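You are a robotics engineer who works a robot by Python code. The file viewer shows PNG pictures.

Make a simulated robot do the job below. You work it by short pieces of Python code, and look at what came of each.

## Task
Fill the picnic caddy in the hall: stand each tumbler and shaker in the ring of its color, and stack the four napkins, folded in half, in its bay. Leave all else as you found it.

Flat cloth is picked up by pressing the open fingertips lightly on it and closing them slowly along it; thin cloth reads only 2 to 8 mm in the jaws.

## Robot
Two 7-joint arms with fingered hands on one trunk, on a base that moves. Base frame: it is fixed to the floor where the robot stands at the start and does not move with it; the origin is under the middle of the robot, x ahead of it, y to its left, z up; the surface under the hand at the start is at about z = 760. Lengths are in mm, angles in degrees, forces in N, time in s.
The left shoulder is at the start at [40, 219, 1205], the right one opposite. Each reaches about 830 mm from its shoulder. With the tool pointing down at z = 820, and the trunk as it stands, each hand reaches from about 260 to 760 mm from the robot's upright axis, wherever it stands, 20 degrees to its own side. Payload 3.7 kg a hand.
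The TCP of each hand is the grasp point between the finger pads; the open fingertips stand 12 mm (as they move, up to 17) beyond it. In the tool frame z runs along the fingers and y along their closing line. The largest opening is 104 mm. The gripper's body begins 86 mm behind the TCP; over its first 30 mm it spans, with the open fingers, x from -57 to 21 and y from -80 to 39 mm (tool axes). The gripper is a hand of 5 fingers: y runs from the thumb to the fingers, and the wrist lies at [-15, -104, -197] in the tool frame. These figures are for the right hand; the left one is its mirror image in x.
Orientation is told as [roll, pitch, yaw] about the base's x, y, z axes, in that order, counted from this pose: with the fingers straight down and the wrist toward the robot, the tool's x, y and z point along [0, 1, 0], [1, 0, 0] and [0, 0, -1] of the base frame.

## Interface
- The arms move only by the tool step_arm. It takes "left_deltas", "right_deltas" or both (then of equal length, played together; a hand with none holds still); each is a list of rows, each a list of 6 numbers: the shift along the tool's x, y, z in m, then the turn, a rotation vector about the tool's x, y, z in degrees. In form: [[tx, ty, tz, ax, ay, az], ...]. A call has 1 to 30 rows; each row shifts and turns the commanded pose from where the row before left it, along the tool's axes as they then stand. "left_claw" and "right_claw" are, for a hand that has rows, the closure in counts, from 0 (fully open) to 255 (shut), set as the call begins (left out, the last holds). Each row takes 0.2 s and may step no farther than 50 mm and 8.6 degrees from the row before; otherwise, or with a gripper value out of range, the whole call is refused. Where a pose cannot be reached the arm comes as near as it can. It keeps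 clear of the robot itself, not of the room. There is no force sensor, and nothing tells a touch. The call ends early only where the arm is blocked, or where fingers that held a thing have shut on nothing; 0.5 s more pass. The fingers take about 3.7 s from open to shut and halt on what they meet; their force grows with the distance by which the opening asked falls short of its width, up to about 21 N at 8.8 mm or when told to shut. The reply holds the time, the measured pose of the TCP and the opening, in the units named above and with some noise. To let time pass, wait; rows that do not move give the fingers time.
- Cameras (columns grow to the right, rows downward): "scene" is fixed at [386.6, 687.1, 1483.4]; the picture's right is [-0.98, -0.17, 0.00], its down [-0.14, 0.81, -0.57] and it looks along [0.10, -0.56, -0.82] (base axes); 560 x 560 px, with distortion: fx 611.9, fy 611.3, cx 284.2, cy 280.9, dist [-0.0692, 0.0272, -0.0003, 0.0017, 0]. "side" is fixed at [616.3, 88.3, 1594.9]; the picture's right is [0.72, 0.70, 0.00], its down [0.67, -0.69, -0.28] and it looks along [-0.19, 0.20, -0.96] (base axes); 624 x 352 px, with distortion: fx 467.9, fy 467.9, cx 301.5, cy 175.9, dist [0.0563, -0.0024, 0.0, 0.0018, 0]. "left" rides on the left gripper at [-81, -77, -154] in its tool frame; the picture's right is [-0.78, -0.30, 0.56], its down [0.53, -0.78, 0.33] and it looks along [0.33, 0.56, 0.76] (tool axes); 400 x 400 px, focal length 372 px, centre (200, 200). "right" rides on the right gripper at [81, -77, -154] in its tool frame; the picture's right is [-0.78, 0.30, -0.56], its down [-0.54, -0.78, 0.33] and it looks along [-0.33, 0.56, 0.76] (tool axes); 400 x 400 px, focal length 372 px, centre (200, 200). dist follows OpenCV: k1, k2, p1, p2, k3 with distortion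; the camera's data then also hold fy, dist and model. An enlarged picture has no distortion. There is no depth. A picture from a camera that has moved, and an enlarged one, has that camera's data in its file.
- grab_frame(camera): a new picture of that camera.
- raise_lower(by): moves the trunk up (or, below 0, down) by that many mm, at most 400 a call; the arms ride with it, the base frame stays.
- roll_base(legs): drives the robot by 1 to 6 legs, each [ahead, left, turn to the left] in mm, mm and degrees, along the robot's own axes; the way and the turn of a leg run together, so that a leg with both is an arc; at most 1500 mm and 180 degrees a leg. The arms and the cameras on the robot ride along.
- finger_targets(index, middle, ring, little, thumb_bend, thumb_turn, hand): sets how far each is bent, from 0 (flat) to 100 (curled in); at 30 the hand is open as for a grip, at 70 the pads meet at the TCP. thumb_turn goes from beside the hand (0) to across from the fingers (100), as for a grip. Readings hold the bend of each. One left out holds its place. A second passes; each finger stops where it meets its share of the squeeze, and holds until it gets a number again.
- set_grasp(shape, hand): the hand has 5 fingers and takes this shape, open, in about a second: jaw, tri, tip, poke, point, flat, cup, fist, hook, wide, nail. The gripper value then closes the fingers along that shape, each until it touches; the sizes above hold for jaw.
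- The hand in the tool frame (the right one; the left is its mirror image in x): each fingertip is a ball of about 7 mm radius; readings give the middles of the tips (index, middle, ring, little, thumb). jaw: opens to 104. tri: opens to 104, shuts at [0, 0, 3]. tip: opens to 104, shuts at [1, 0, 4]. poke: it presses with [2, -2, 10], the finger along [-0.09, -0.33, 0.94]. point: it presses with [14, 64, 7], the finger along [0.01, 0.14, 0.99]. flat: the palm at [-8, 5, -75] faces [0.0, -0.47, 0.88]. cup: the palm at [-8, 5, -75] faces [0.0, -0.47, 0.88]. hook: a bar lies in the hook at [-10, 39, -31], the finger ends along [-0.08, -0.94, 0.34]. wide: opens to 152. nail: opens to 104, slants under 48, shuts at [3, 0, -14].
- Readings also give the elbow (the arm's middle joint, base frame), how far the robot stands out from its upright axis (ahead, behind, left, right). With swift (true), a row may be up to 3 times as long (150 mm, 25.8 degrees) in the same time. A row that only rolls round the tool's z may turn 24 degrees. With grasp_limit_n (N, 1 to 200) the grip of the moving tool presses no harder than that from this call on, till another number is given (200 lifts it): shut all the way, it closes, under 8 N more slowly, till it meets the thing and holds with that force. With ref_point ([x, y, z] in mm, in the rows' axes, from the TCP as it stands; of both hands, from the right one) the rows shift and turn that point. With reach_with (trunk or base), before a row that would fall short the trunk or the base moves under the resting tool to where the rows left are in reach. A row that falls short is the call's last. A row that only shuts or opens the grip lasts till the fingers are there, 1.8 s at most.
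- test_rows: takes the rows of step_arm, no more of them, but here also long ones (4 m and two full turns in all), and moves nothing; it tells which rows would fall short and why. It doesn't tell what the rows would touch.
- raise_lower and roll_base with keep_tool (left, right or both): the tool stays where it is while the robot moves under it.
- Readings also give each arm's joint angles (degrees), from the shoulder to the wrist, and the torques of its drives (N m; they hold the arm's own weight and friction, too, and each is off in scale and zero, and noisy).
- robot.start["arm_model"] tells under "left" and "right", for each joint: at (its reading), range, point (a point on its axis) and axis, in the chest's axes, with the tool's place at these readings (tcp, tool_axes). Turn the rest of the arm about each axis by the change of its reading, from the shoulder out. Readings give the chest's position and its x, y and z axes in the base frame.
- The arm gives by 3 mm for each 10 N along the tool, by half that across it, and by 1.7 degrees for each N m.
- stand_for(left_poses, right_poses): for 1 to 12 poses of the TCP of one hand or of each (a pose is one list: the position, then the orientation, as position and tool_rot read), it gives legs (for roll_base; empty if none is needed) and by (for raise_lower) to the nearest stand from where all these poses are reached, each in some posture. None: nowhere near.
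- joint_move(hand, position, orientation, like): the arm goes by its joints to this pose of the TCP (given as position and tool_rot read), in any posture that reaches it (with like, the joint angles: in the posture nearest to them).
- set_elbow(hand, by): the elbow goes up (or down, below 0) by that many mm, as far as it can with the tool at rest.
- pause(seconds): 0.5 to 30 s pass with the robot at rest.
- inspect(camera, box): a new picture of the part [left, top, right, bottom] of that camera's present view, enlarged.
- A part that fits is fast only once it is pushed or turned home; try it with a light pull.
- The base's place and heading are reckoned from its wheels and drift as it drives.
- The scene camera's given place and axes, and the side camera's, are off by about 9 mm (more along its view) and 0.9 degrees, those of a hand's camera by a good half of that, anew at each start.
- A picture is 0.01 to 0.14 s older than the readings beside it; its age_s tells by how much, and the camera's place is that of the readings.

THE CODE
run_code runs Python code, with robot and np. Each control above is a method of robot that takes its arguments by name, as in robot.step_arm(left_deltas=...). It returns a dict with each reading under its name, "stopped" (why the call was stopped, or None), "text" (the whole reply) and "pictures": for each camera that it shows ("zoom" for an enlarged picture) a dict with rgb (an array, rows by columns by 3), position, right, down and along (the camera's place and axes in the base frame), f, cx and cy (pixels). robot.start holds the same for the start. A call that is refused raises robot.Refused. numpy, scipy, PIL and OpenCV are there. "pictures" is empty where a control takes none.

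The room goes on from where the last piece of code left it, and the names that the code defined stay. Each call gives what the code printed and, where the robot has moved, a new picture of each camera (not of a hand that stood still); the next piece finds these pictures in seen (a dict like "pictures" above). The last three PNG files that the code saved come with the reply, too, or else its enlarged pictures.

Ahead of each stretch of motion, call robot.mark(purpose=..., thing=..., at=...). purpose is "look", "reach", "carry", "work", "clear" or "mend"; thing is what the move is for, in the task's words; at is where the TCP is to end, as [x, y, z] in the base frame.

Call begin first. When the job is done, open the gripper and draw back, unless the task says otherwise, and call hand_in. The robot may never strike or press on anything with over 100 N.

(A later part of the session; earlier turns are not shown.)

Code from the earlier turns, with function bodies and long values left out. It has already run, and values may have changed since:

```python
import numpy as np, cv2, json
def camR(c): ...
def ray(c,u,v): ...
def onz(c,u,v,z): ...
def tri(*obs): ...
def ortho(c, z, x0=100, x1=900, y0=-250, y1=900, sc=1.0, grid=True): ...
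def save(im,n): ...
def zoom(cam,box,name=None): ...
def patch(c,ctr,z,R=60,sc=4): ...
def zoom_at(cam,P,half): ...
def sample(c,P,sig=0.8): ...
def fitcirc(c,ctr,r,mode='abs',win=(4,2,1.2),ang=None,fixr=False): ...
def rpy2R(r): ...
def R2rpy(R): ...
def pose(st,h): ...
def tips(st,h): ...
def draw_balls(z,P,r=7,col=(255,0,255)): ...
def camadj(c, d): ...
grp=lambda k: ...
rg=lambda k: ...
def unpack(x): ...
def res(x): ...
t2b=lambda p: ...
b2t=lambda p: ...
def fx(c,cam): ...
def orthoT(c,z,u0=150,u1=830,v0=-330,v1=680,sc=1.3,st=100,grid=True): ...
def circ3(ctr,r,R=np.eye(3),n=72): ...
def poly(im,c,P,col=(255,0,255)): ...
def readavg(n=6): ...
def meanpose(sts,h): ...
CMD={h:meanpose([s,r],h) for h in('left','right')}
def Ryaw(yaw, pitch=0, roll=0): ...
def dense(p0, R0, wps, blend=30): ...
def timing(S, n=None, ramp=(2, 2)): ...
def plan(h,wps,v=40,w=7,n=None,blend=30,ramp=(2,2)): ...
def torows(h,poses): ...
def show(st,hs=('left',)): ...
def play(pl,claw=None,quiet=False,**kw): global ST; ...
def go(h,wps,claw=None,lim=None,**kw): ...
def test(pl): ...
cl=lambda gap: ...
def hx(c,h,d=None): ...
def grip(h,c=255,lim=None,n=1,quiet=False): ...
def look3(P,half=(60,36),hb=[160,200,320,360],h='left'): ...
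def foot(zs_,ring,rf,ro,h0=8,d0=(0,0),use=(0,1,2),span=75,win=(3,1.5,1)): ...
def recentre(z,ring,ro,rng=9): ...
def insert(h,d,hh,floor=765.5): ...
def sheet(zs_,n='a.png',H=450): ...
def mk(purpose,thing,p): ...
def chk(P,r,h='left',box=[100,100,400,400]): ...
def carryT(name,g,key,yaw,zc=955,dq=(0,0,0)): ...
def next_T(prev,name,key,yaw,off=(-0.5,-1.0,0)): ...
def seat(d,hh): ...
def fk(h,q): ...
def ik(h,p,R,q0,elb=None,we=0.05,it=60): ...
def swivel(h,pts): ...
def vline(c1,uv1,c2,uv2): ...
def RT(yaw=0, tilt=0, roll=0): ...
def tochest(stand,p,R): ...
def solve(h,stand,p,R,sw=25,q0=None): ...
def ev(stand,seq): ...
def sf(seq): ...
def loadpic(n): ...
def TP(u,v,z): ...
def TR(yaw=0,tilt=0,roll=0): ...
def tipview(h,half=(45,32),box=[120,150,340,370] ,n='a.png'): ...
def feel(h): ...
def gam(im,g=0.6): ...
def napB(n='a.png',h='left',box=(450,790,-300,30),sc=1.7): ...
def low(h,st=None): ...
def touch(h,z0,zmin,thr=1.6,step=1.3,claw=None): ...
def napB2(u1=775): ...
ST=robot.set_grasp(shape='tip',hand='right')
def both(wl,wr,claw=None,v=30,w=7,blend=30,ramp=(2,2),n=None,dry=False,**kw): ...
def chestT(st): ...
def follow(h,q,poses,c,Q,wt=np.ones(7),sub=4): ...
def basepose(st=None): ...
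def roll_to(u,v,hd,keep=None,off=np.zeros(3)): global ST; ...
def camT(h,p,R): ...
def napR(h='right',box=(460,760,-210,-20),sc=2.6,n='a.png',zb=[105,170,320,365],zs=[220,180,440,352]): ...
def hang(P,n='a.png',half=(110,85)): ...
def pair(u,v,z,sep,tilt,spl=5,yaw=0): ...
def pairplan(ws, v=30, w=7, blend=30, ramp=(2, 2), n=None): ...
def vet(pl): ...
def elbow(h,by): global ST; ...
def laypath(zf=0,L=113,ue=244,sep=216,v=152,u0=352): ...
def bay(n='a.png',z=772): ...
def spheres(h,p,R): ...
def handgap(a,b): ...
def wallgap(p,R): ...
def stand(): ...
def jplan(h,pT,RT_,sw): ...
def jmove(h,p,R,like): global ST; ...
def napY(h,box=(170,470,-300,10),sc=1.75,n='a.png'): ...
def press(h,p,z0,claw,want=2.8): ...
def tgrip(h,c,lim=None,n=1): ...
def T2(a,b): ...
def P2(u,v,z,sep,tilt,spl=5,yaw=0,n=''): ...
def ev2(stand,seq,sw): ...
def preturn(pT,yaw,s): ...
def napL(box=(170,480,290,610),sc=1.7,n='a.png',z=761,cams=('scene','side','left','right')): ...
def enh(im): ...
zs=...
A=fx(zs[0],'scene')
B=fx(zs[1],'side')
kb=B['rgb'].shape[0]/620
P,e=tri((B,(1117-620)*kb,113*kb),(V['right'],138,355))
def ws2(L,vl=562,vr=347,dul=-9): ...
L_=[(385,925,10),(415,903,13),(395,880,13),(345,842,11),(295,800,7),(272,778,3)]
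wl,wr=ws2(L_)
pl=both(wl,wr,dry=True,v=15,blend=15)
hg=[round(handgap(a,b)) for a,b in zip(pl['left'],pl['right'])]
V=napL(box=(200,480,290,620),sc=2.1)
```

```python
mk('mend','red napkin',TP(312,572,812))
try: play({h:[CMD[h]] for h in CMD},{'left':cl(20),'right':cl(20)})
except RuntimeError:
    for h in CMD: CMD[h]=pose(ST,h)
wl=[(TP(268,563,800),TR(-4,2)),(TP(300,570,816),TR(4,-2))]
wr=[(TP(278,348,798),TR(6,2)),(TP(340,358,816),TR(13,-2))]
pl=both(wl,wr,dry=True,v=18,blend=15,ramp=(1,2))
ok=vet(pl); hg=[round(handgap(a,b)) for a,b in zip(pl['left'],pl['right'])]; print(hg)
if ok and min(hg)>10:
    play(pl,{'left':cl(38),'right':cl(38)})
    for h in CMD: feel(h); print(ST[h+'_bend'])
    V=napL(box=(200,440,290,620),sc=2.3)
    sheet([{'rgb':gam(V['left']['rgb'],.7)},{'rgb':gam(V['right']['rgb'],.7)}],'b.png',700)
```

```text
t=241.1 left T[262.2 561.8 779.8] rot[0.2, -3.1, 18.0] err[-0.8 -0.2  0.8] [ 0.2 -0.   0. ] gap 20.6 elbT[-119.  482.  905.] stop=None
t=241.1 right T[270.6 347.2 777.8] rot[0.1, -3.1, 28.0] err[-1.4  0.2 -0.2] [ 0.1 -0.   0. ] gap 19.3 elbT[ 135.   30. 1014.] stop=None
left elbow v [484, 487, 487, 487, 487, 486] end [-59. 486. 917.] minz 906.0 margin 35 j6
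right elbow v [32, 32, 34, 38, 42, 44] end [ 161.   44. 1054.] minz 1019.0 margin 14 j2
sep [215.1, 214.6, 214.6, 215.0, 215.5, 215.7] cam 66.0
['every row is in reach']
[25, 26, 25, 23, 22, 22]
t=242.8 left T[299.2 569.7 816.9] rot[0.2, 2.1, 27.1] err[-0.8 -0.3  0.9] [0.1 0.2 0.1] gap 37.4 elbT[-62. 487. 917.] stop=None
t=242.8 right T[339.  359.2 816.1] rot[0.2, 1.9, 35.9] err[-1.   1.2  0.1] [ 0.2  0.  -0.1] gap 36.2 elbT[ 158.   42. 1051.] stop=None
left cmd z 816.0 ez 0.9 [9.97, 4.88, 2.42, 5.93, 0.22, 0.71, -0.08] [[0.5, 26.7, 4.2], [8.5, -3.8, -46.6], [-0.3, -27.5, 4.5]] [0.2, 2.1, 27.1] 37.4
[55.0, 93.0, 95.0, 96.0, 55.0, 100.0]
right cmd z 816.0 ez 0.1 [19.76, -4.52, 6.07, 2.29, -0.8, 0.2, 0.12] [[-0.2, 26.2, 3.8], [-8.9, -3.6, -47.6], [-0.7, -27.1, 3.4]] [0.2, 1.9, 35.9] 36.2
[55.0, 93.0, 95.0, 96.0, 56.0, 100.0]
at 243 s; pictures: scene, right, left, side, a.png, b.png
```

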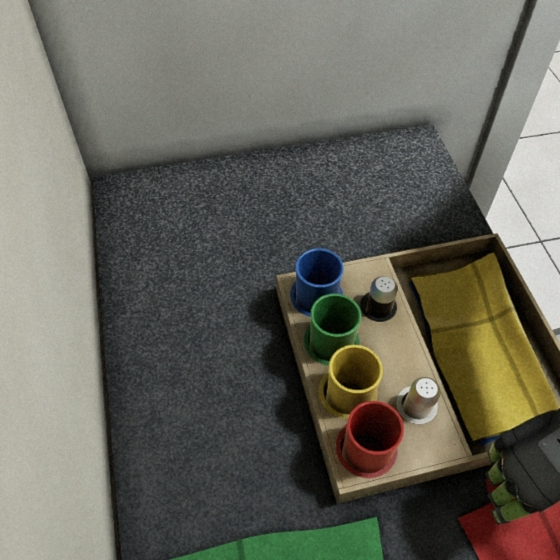

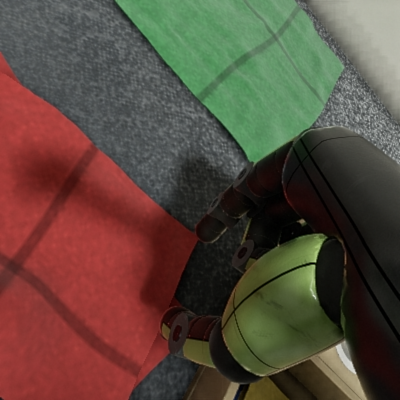

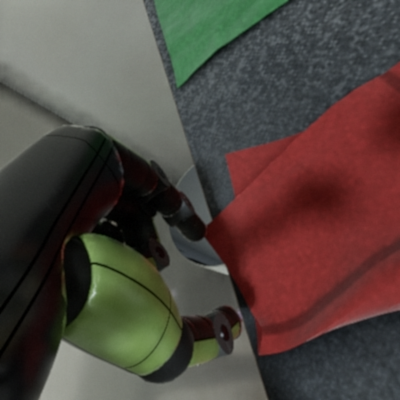

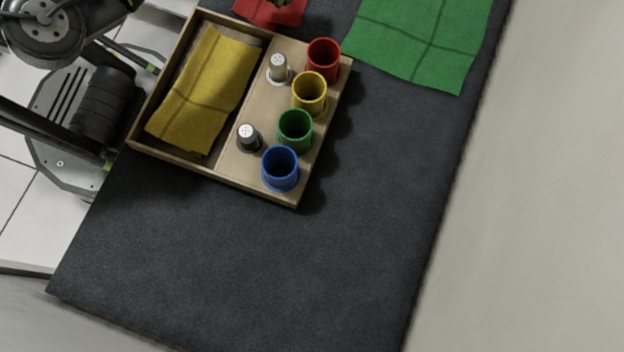

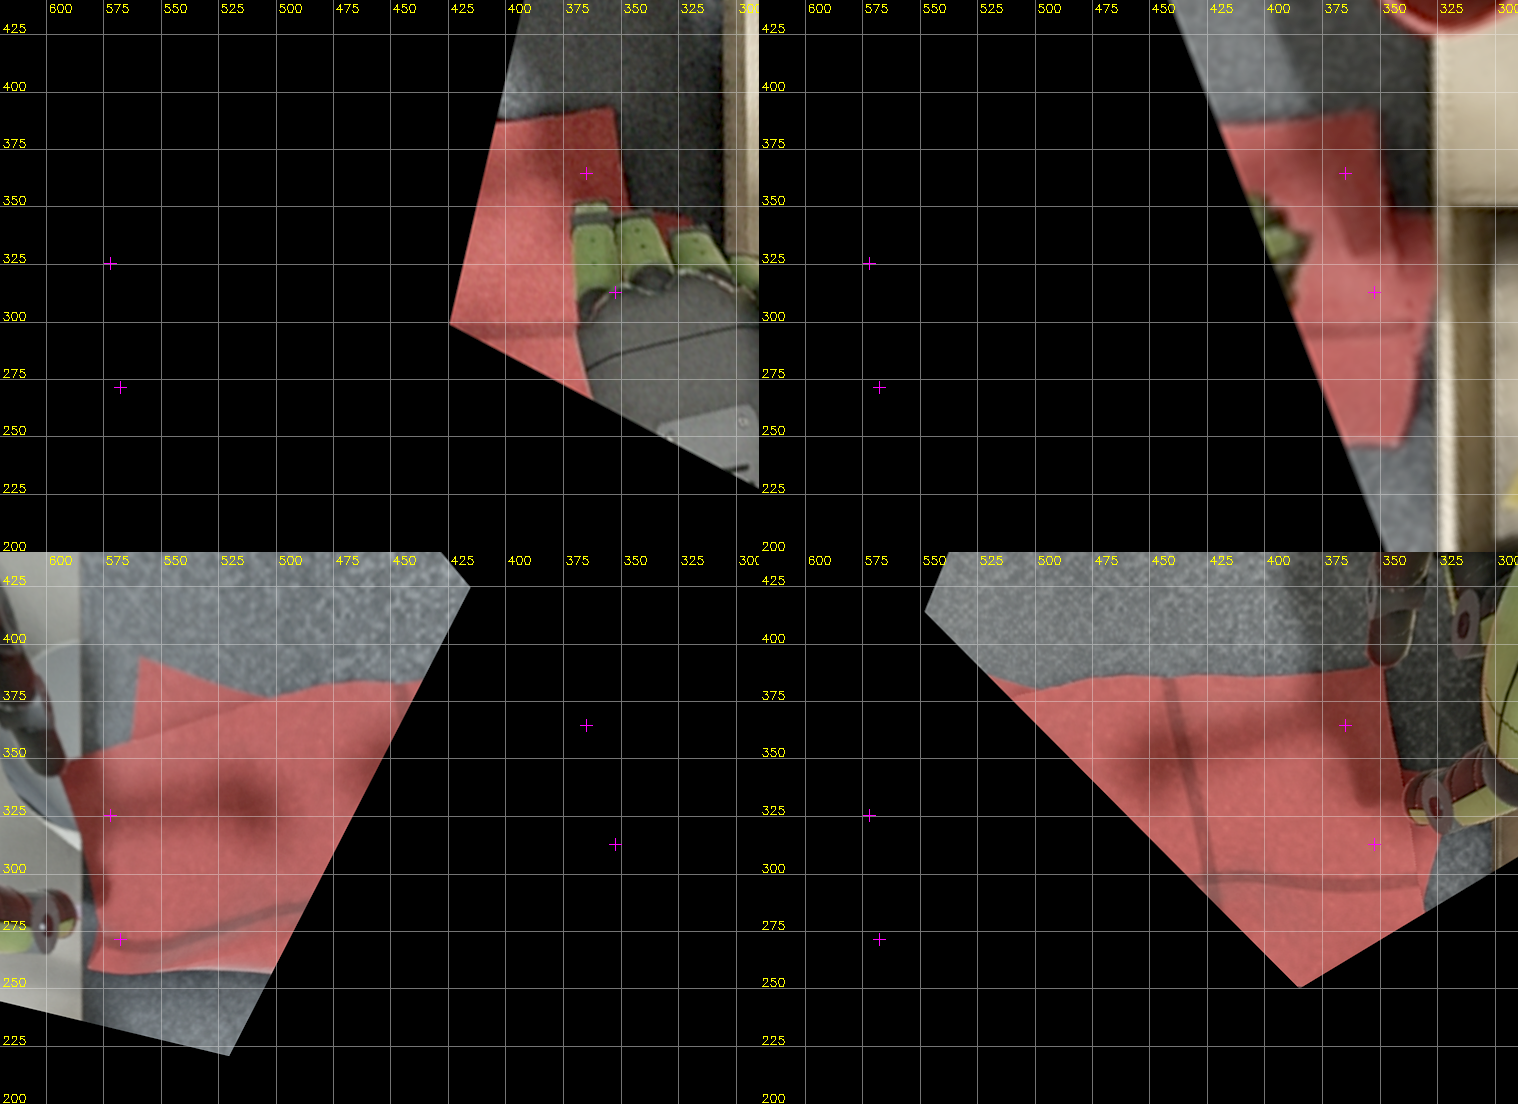

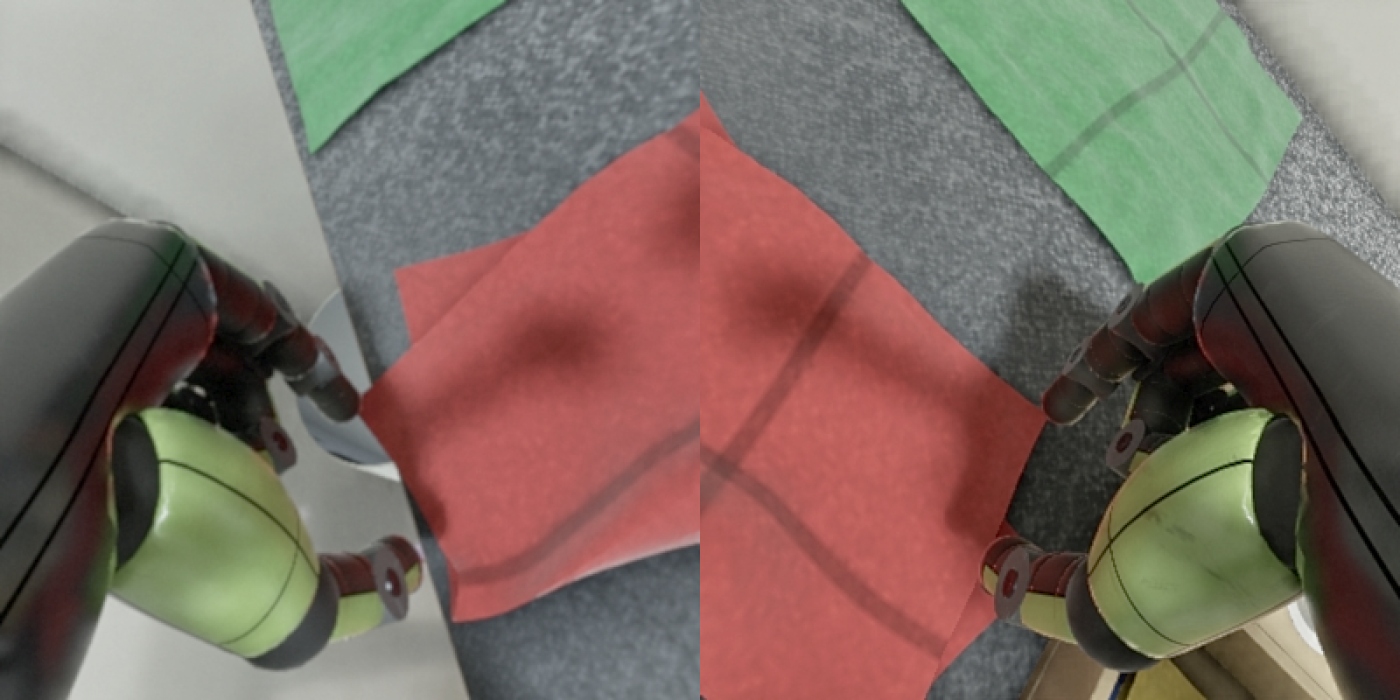

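```python
RL,RR=TR(6,-4),TR(12,-4.5)
wl=[(TP(314,572,790),RL),(TP(315,572,777),RL)]; wr=[(TP(350,358,788),RR),(TP(351,358,774),RR)]
pl=both(wl,wr,dry=True,v=12,blend=8,ramp=(1,1))
pl['left']+=[(TP(315,572,z),RL) for z in (773,770.5,769.6)]; pl['right']+=[(TP(351,358,z),RR) for z in (770,767.2,766.3)]
hg=[round(handgap(a,b)) for a,b in zip(pl['left'],pl['right'])]; print(hg)
mk('mend','red napkin',pl['left'][-1][0])
play(pl,{'left':cl(46),'right':cl(46)})
for h in CMD: feel(h); print(low(h),b2t(tips(ST,h)[[0,4]]).round(1))
V0=napL(box=(230,440,290,620),sc=2.3)
sheet([{'rgb':gam(zoom('left',[120,140,330,390])['rgb'],.6)},{'rgb':gam(zoom('right',[70,140,280,390])['rgb'],.6)}],'b.png',700)
```

```text
[21, 20, 18, 18, 18, 18, 18, 18]
t=244.6 left T[314.4 571.5 772.4] rot[-0.1, 3.6, 29.0] err[-0.6 -0.5  2.8] [ 0.1 -0.4  0. ] gap 44.8 elbT[-51. 480. 917.] stop=None
t=244.6 right T[350.3 359.2 769. ] rot[0.1, 4.0, 35.0] err[-0.7  1.2  2.7] [ 0.4 -0.4 -0. ] gap 44.3 elbT[ 145.   65. 1044.] stop=None
left cmd z 769.6 ez 2.8 [10.64, 3.85, 2.23, 4.88, 0.05, 0.56, -0.14] [[-0.4, 29.5, 3.4], [8.5, -3.8, -46.6], [0.4, -30.8, 2.4]] [-0.1, 3.6, 29.0] 44.8
bottoms idx 760.2 thumb 764.9 [[343.5 574.1 767.2]
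 [283.6 568.7 771.9]]
right cmd z 766.3 ez 2.7 [16.63, -3.98, 3.89, 1.8, -0.24, 0.13, 0.08] [[-0.1, 29.5, 3.7], [-8.9, -3.6, -47.6], [0.5, -31.0, 2.4]] [0.1, 4.0, 35.0] 44.3
bottoms idx 756.3 thumb 761.8 [[378.8 365.2 763.3]
 [319.8 353.2 768.8]]
at 245 s; pictures: scene, right, left, side, a.png, b.png
```

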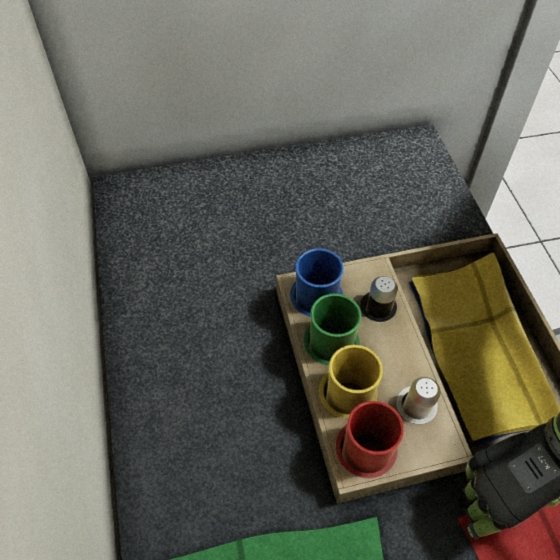

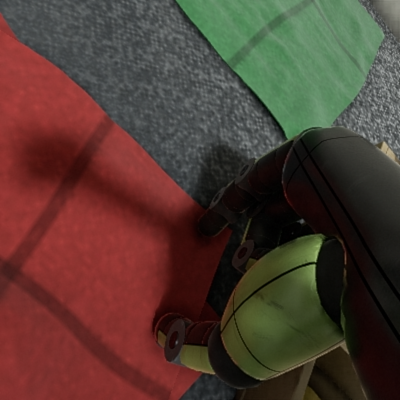

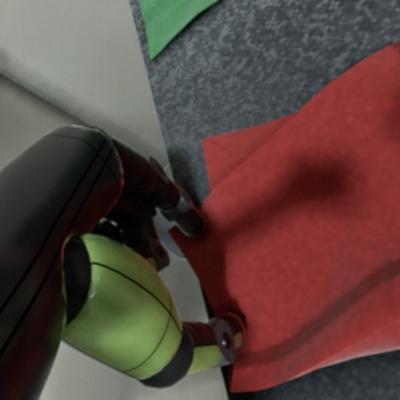

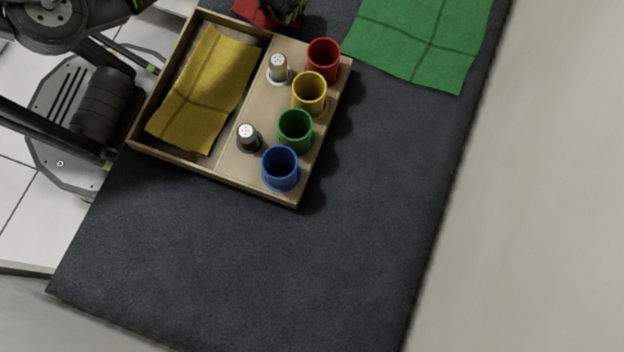

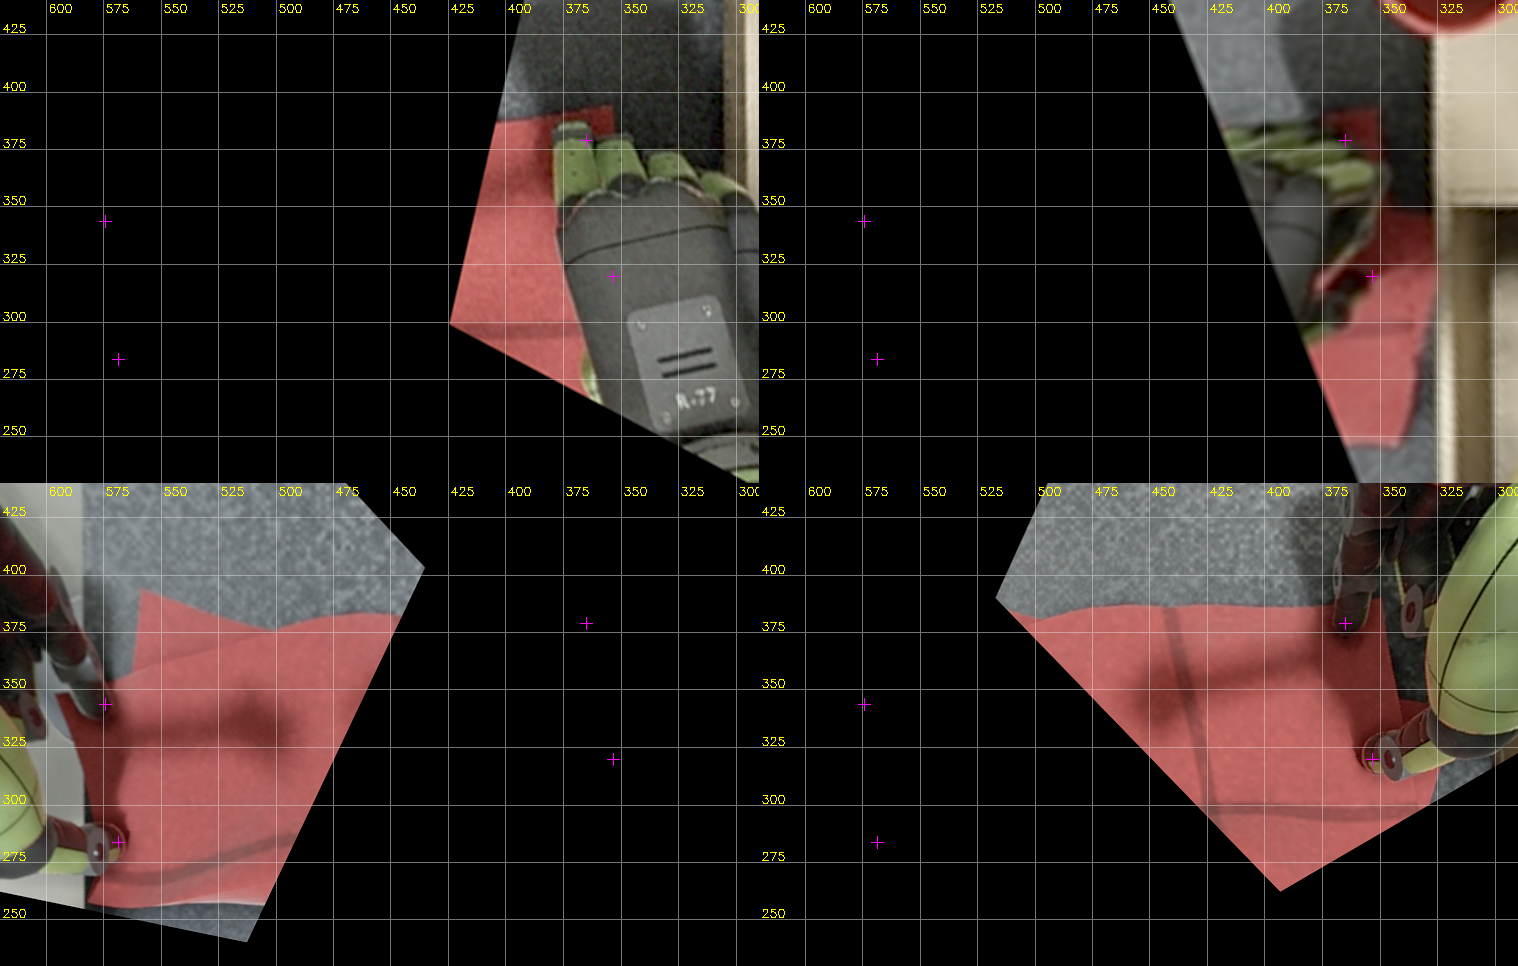

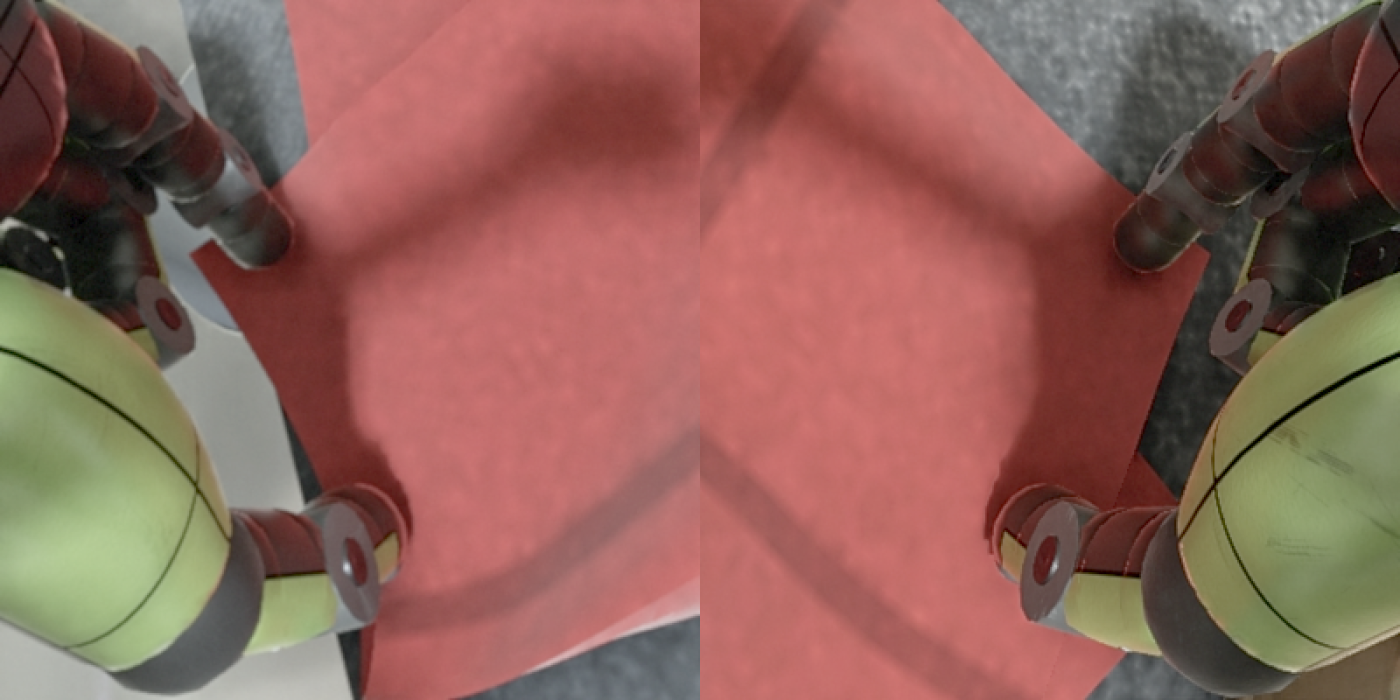

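```python
mk('mend','red napkin',CMD['left'][0])
try: play({h:[CMD[h]]*2 for h in CMD},{'left':255,'right':255},grasp_limit_n=7,quiet=False)
except RuntimeError:
    for h in CMD: CMD[h]=pose(ST,h)
for h in CMD: feel(h); print(low(h),ST[h+'_bend'],b2t(tips(ST,h)[[0,4]]).round(1))
V=napL(box=(230,440,290,620),sc=2.3)
sheet([{'rgb':gam(zoom('left',[120,140,330,390])['rgb'],.6)},{'rgb':gam(zoom('right',[70,140,280,390])['rgb'],.6)}],'b.png',700)
```

```text
t=248.1 left T[313.9 571.8 770.9] rot[-0.1, 3.8, 29.1] err[-1.1 -0.2  1.3] [ 0.  -0.2  0.1] gap 0.0 elbT[-51. 480. 917.] stop=None
t=248.1 right T[349.9 359.9 767.4] rot[0.1, 4.2, 35.0] err[-1.1  1.9  1.1] [ 0.3 -0.2 -0. ] gap 0.0 elbT[ 144.   65. 1044.] stop=None
left cmd z 769.6 ez 1.3 [11.25, 4.33, 2.18, 5.72, 0.09, 0.65, -0.09] [[-1.4, 1.1, 2.7], [8.6, -3.6, -47.4], [-0.1, -9.6, 4.5]] [-0.1, 3.8, 29.1] 0.0
bottoms idx 761.1 thumb 760.0 [71.0, 93.0, 95.0, 96.0, 70.0, 100.0] [[314.9 570.5 768.1]
 [304.1 570.7 767. ]]
right cmd z 766.3 ez 1.1 [17.58, -4.46, 4.26, 1.28, -0.23, -0.1, -0.11] [[2.3, 3.0, 4.3], [-9.0, -5.0, -54.2], [-1.9, -3.5, 4.8]] [0.1, 4.2, 35.0] 0.0
bottoms idx 755.9 thumb 755.9 [68.0, 98.0, 100.0, 100.0, 70.0, 100.0] [[352.1 362.7 762.9]
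 [346.6 357.2 762.9]]
at 251 s; pictures: scene, right, left, side, a.png, b.png
```

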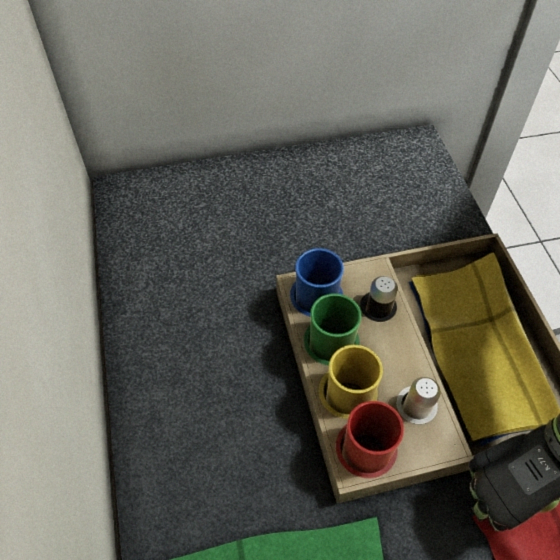

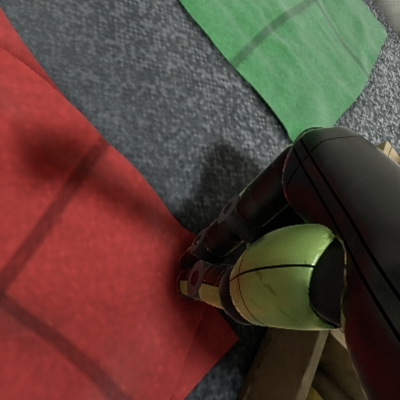

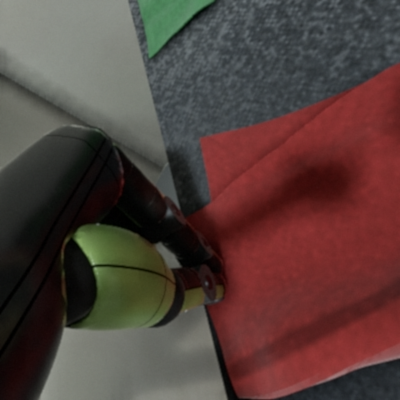

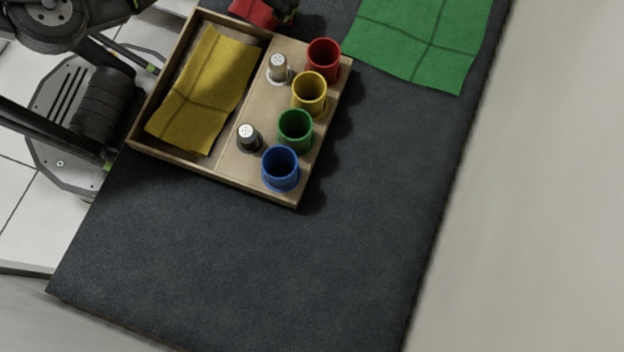

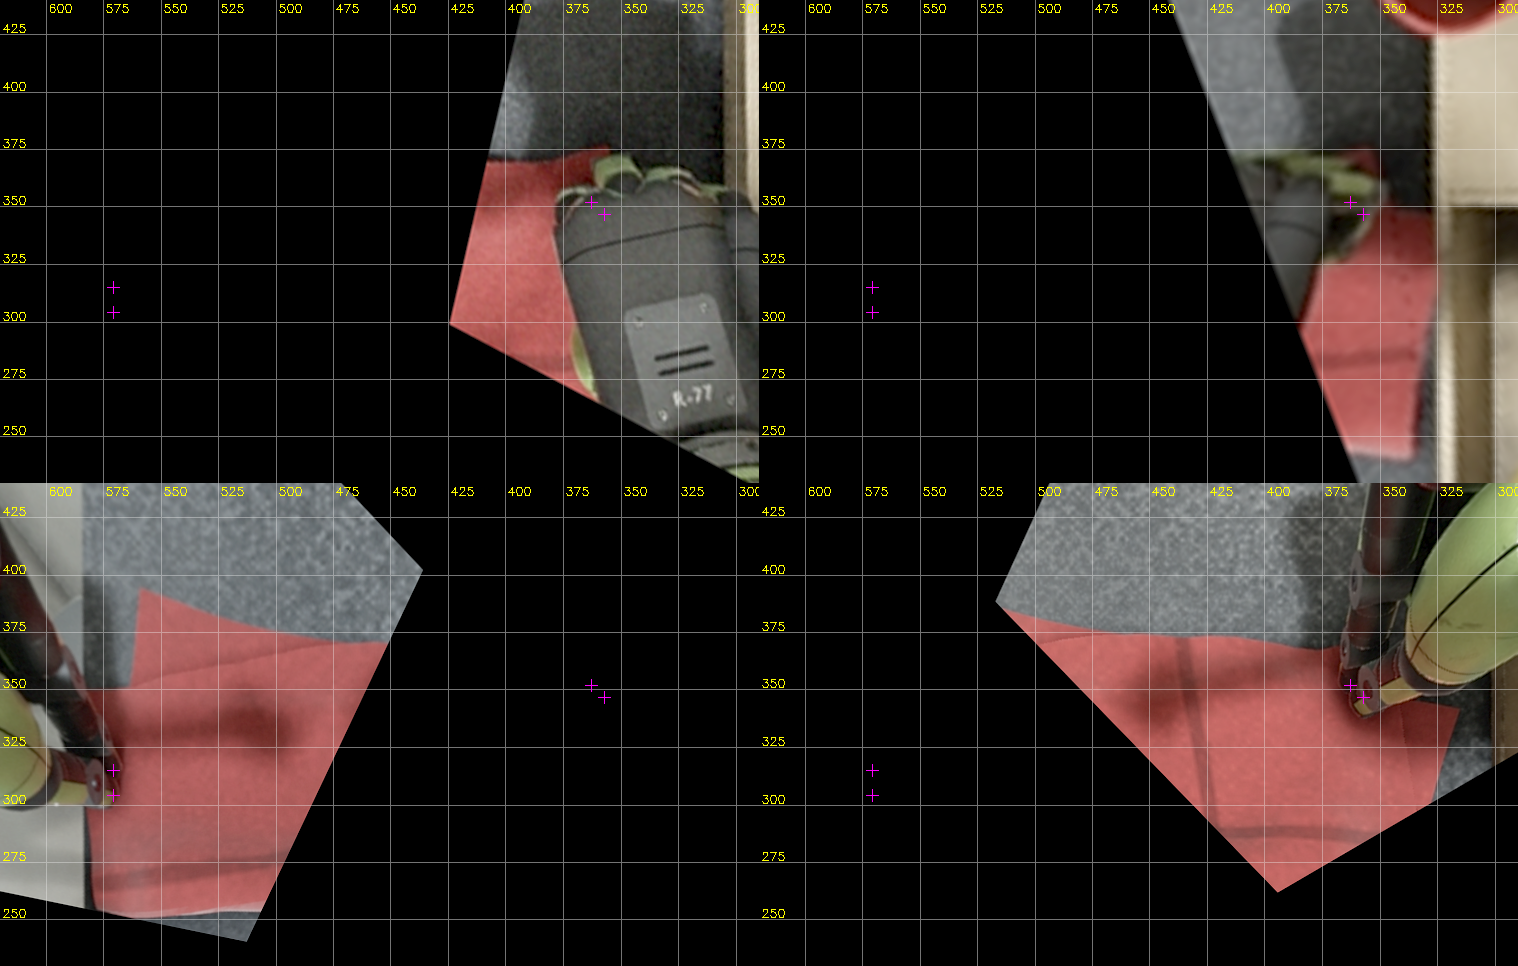

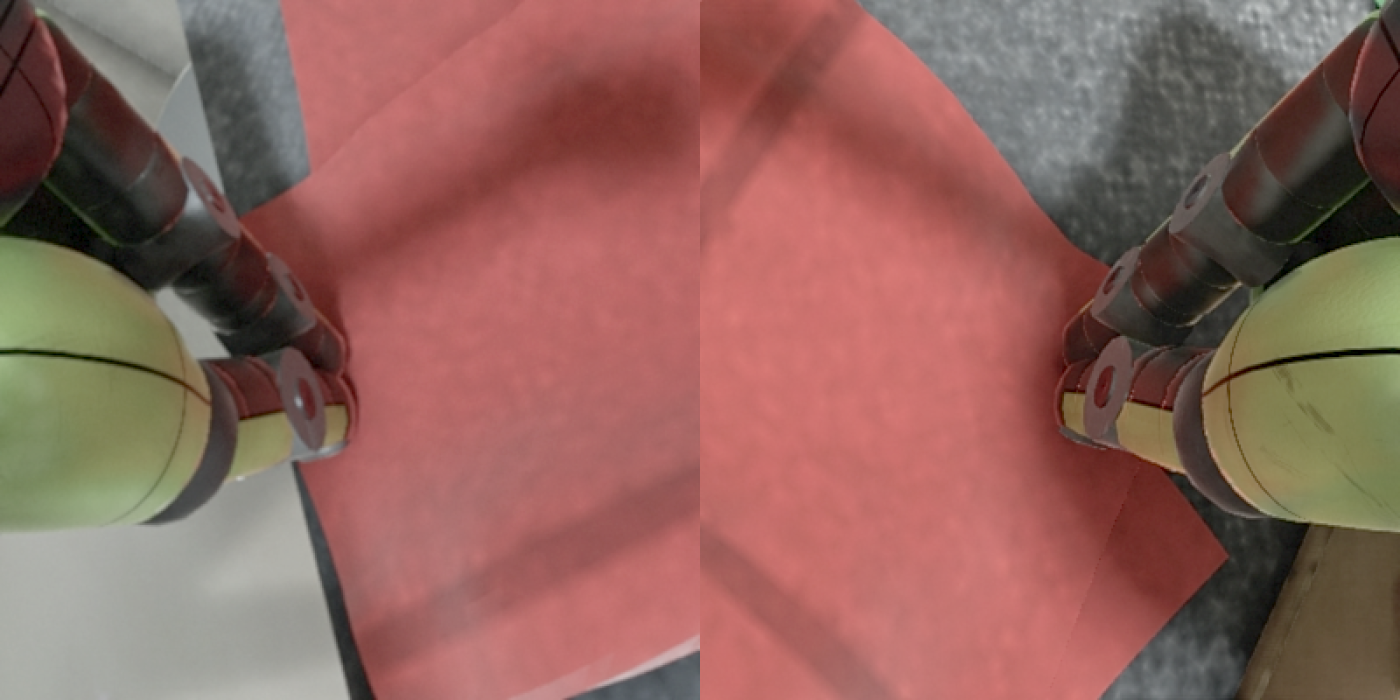

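```python
def idx(u,v,zb,R,off=(0,19.5,3.9)): return (TP(u,v,zb+7)-R@np.array(off),R)
mk('mend','red napkin',idx(332,578,758.5,TR(4,-8))[0])
up={h:[(CMD[h][0]+[0,0,dz],CMD[h][1]) for dz in (5,10)] for h in CMD}
try: play(up,{'left':255,'right':255},quiet=True)
except RuntimeError:
    for h in CMD: CMD[h]=pose(ST,h)
RL,RR=TR(3,-8),TR(12,-8)
pl={'left':[idx(u,v,z,R) for u,v,z,R in ((331,576,772,TR(5,-6)),(332,578,772,RL),(332,578,770,RL),(332,578,766,RL),(332,578,762,RL))],
    'right':[idx(u,v,z,R) for u,v,z,R in ((365,364,768,TR(12,-6)),(364,366,768,RR),(363.5,366,766,RR),(363.5,366,762,RR),(363.5,366,758.5,RR))]}
print([round(handgap(a,b)) for a,b in zip(pl['left'],pl['right'])])
try: play(pl,{'left':cl(24),'right':cl(24)})
except RuntimeError:
    for h in CMD: CMD[h]=pose(ST,h)
for h in CMD: feel(h); print(low(h),ST[h+'_bend'],b2t(tips(ST,h)[[0,4]]).round(1))
V=napL(box=(230,440,290,620),sc=2.3)
sheet([{'rgb':gam(zoom('left',[120,140,330,390])['rgb'],.6)},{'rgb':gam(zoom('right',[70,140,280,390])['rgb'],.6)}],'b.png',700)
```

```text
[19, 21, 21, 21, 21]
t=254.2 left T[313.  576.6 776.6] rot[0.0, 7.8, 26.0] err[-0.3 -0.5  1. ] [ 0.1 -0.2  0. ] gap 23.5 elbT[-38. 492. 926.] stop=None
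t=254.2 right T[344.7 362.9 771.8] rot[0.0, 8.0, 34.9] err[-0.5  0.8 -0.3] [ 0.  -0.  -0.1] gap 23.8 elbT[ 148.   74. 1056.] stop=None
left cmd z 775.6 ez 1.0 [11.46, 4.1, 2.48, 6.0, 0.13, 0.58, -0.06] [[-0.2, 18.9, 3.7], [8.5, -3.5, -48.0], [0.3, -20.3, 3.4]] [0.0, 7.8, 26.0] 23.5
bottoms idx 763.4 thumb 769.0 [60.0, 93.0, 95.0, 96.0, 61.0, 100.0] [[331.2 577.3 770.4]
 [292.4 575.8 776. ]]
right cmd z 772.1 ez -0.3 [19.9, -4.37, 4.93, 2.05, -0.59, 0.2, 0.13] [[-0.1, 19.6, 2.9], [-9.2, -3.8, -47.1], [-0.4, -21.2, 2.4]] [0.0, 8.0, 34.9] 23.8
bottoms idx 759.2 thumb 765.4 [60.0, 93.0, 95.0, 96.0, 61.0, 100.0] [[363.3 366.7 766.2]
 [323.9 358.1 772.4]]
at 254 s; pictures: scene, right, left, side, a.png, b.png
```

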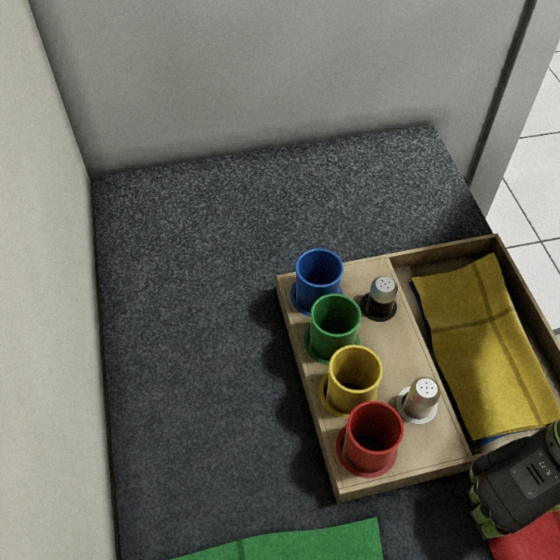

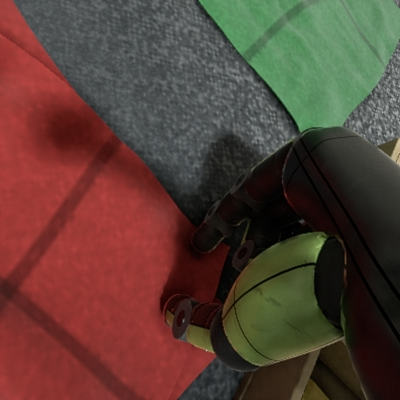

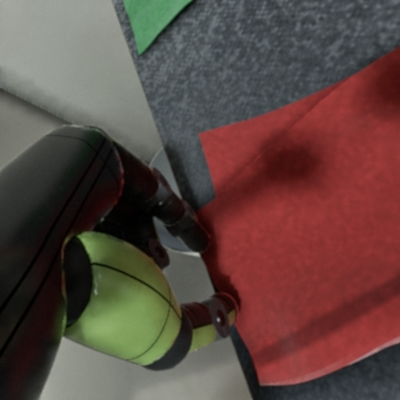

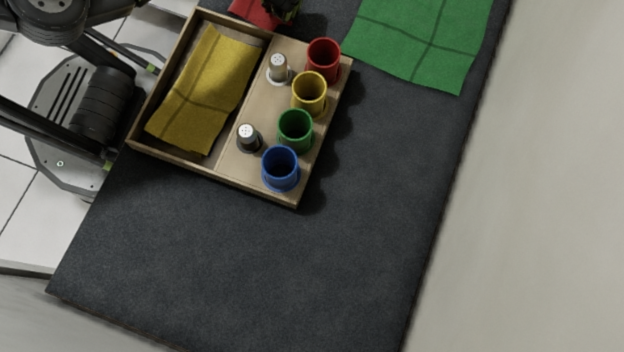

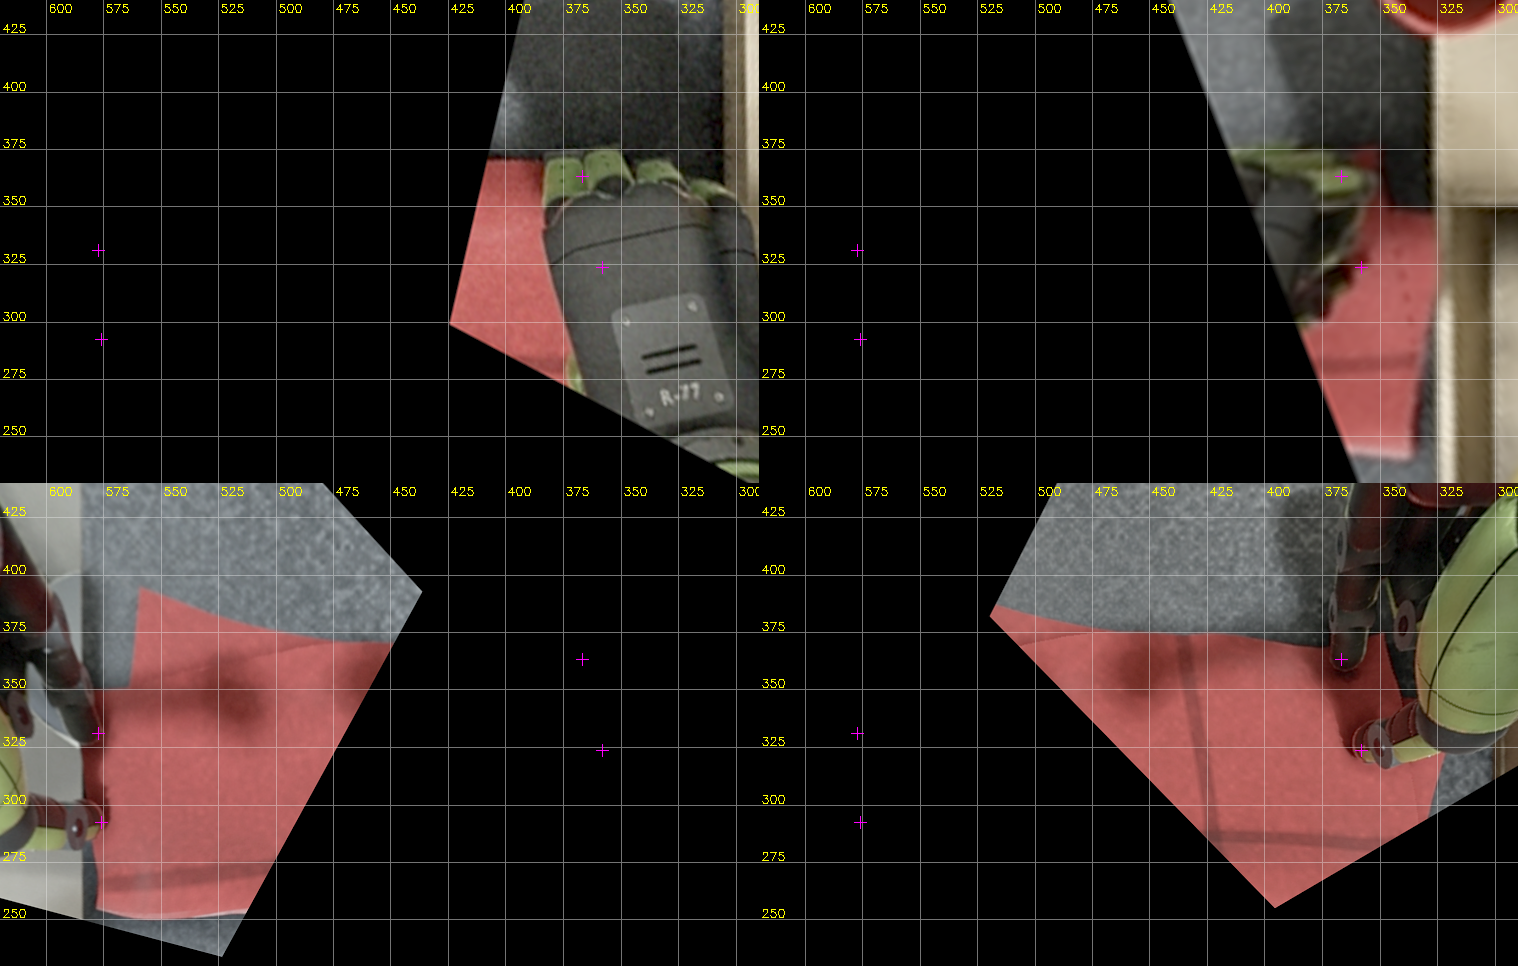

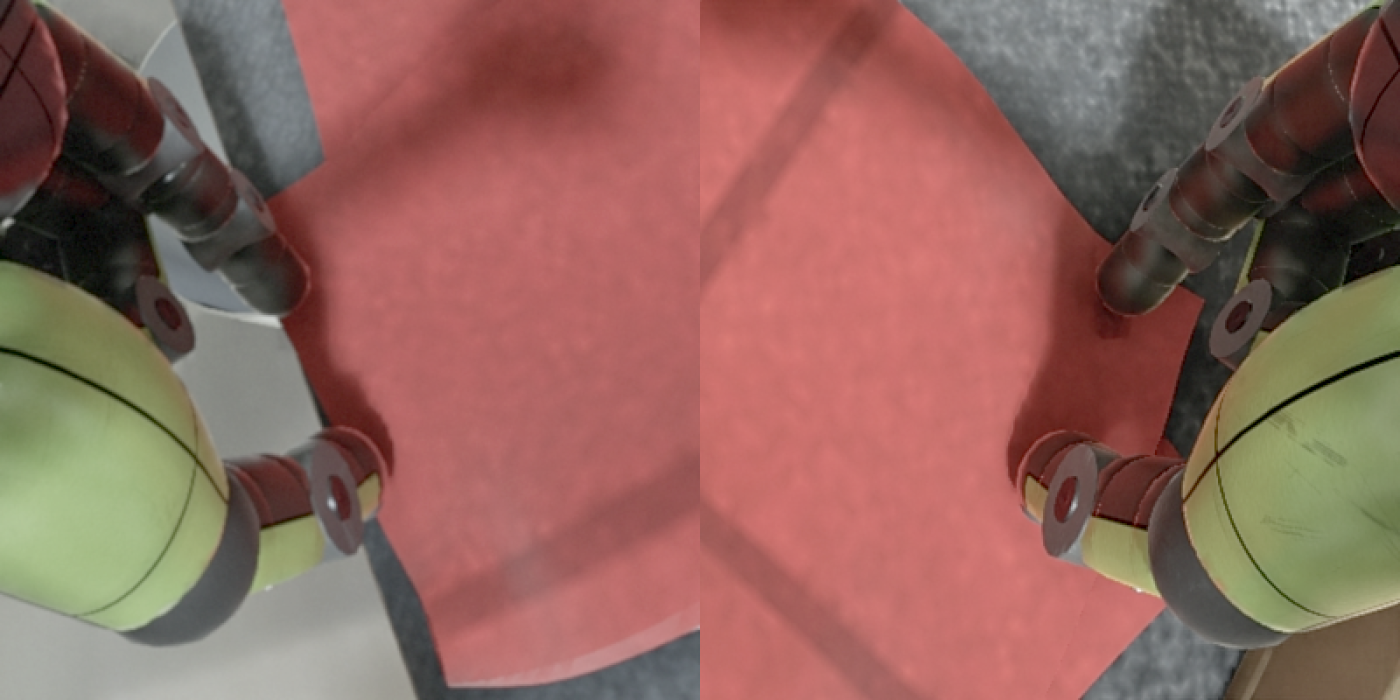

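```python
RL,RR=TR(3,-8),TR(12,-8)
pl={'left':[idx(332,576,z,RL) for z in (759.3,757.3)],'right':[idx(363.5,365,z,RR) for z in (755.8,753.8)]}
play(pl,{'left':cl(24),'right':cl(24)},quiet=True)
for h in CMD: feel(h); print(low(h))
okp=all(1.0<ST[h+'_position'][2]-CMD[h][0][2]<4 for h in CMD)
if okp:
    mk('mend','red napkin',idx(380,565,757.3,RL)[0])
    pl=both([idx(356,571.5,757.3,TR(0,-8)),idx(381,565,757.3,TR(-6,-8))],[idx(359,359,753.8,TR(9,-8)),idx(355.5,352,753.8,TR(4,-8))],dry=True,v=6.5,blend=5,ramp=(1,1))
    hg=[round(handgap(a,b)) for a,b in zip(pl['left'],pl['right'])]; print(hg)
    if min(hg)>10:
        play(pl,{'left':cl(24),'right':cl(24)})
        for h in CMD: feel(h); print(low(h),b2t(tips(ST,h)[[0,4]]).round(1))
V=napL(box=(230,440,290,620),sc=2.3)
sheet([{'rgb':gam(V['left']['rgb'],.7)},{'rgb':gam(V['right']['rgb'],.7)}],'b.png',700)
```

```text
left cmd z 770.9 ez 1.8 [10.47, 4.34, 2.37, 4.5, 0.04, 0.25, -0.11] [[-0.2, 18.9, 3.7], [8.5, -3.5, -48.0], [0.3, -20.3, 3.4]] [0.0, 7.6, 26.0] 23.7
bottoms idx 759.5 thumb 765.0
right cmd z 767.4 ez 1.9 [16.6, -4.04, 3.7, 1.15, -0.24, -0.22, 0.03] [[-0.1, 19.6, 2.9], [-9.2, -3.8, -47.1], [0.2, -18.8, 3.2]] [0.2, 7.7, 35.1] 23.6
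bottoms idx 756.8 thumb 761.6
[19, 19, 19, 19, 20, 21, 22, 24, 25]
t=257.3 left T[361.2 567.1 772.7] rot[-0.1, 7.8, 17.2] err[-1.2  0.1  1.8] [-0.  -0.2  0.2] gap 22.5 elbT[  8. 497. 949.] stop=None
t=257.3 right T[336.8 353.2 769.1] rot[0.1, 7.5, 27.4] err[-0.   2.5  1.7] [ 0.3 -0.4  0.4] gap 23.4 elbT[ 146.   67. 1049.] stop=None
left cmd z 770.9 ez 1.8 [12.92, 3.22, 1.71, 4.48, 0.43, 0.78, -0.09] [[0.0, 18.8, 4.2], [8.7, -4.4, -47.8], [0.4, -21.6, 3.2]] [-0.1, 7.8, 17.2] 22.5
bottoms idx 759.0 thumb 765.5 [[379.1 565.2 766. ]
 [339.5 569.7 772.5]]
right cmd z 767.4 ez 1.7 [16.05, -3.28, 3.67, 0.89, 0.03, -0.64, -0.14] [[-0.2, 17.5, 3.6], [-9.2, -3.8, -47.1], [0.2, -18.8, 3.2]] [0.1, 7.5, 27.4] 23.4
bottoms idx 756.2 thumb 761.4 [[353.6 354.3 763.2]
 [317.8 351.9 768.4]]
at 257 s; pictures: scene, right, left, side, a.png, b.png
```

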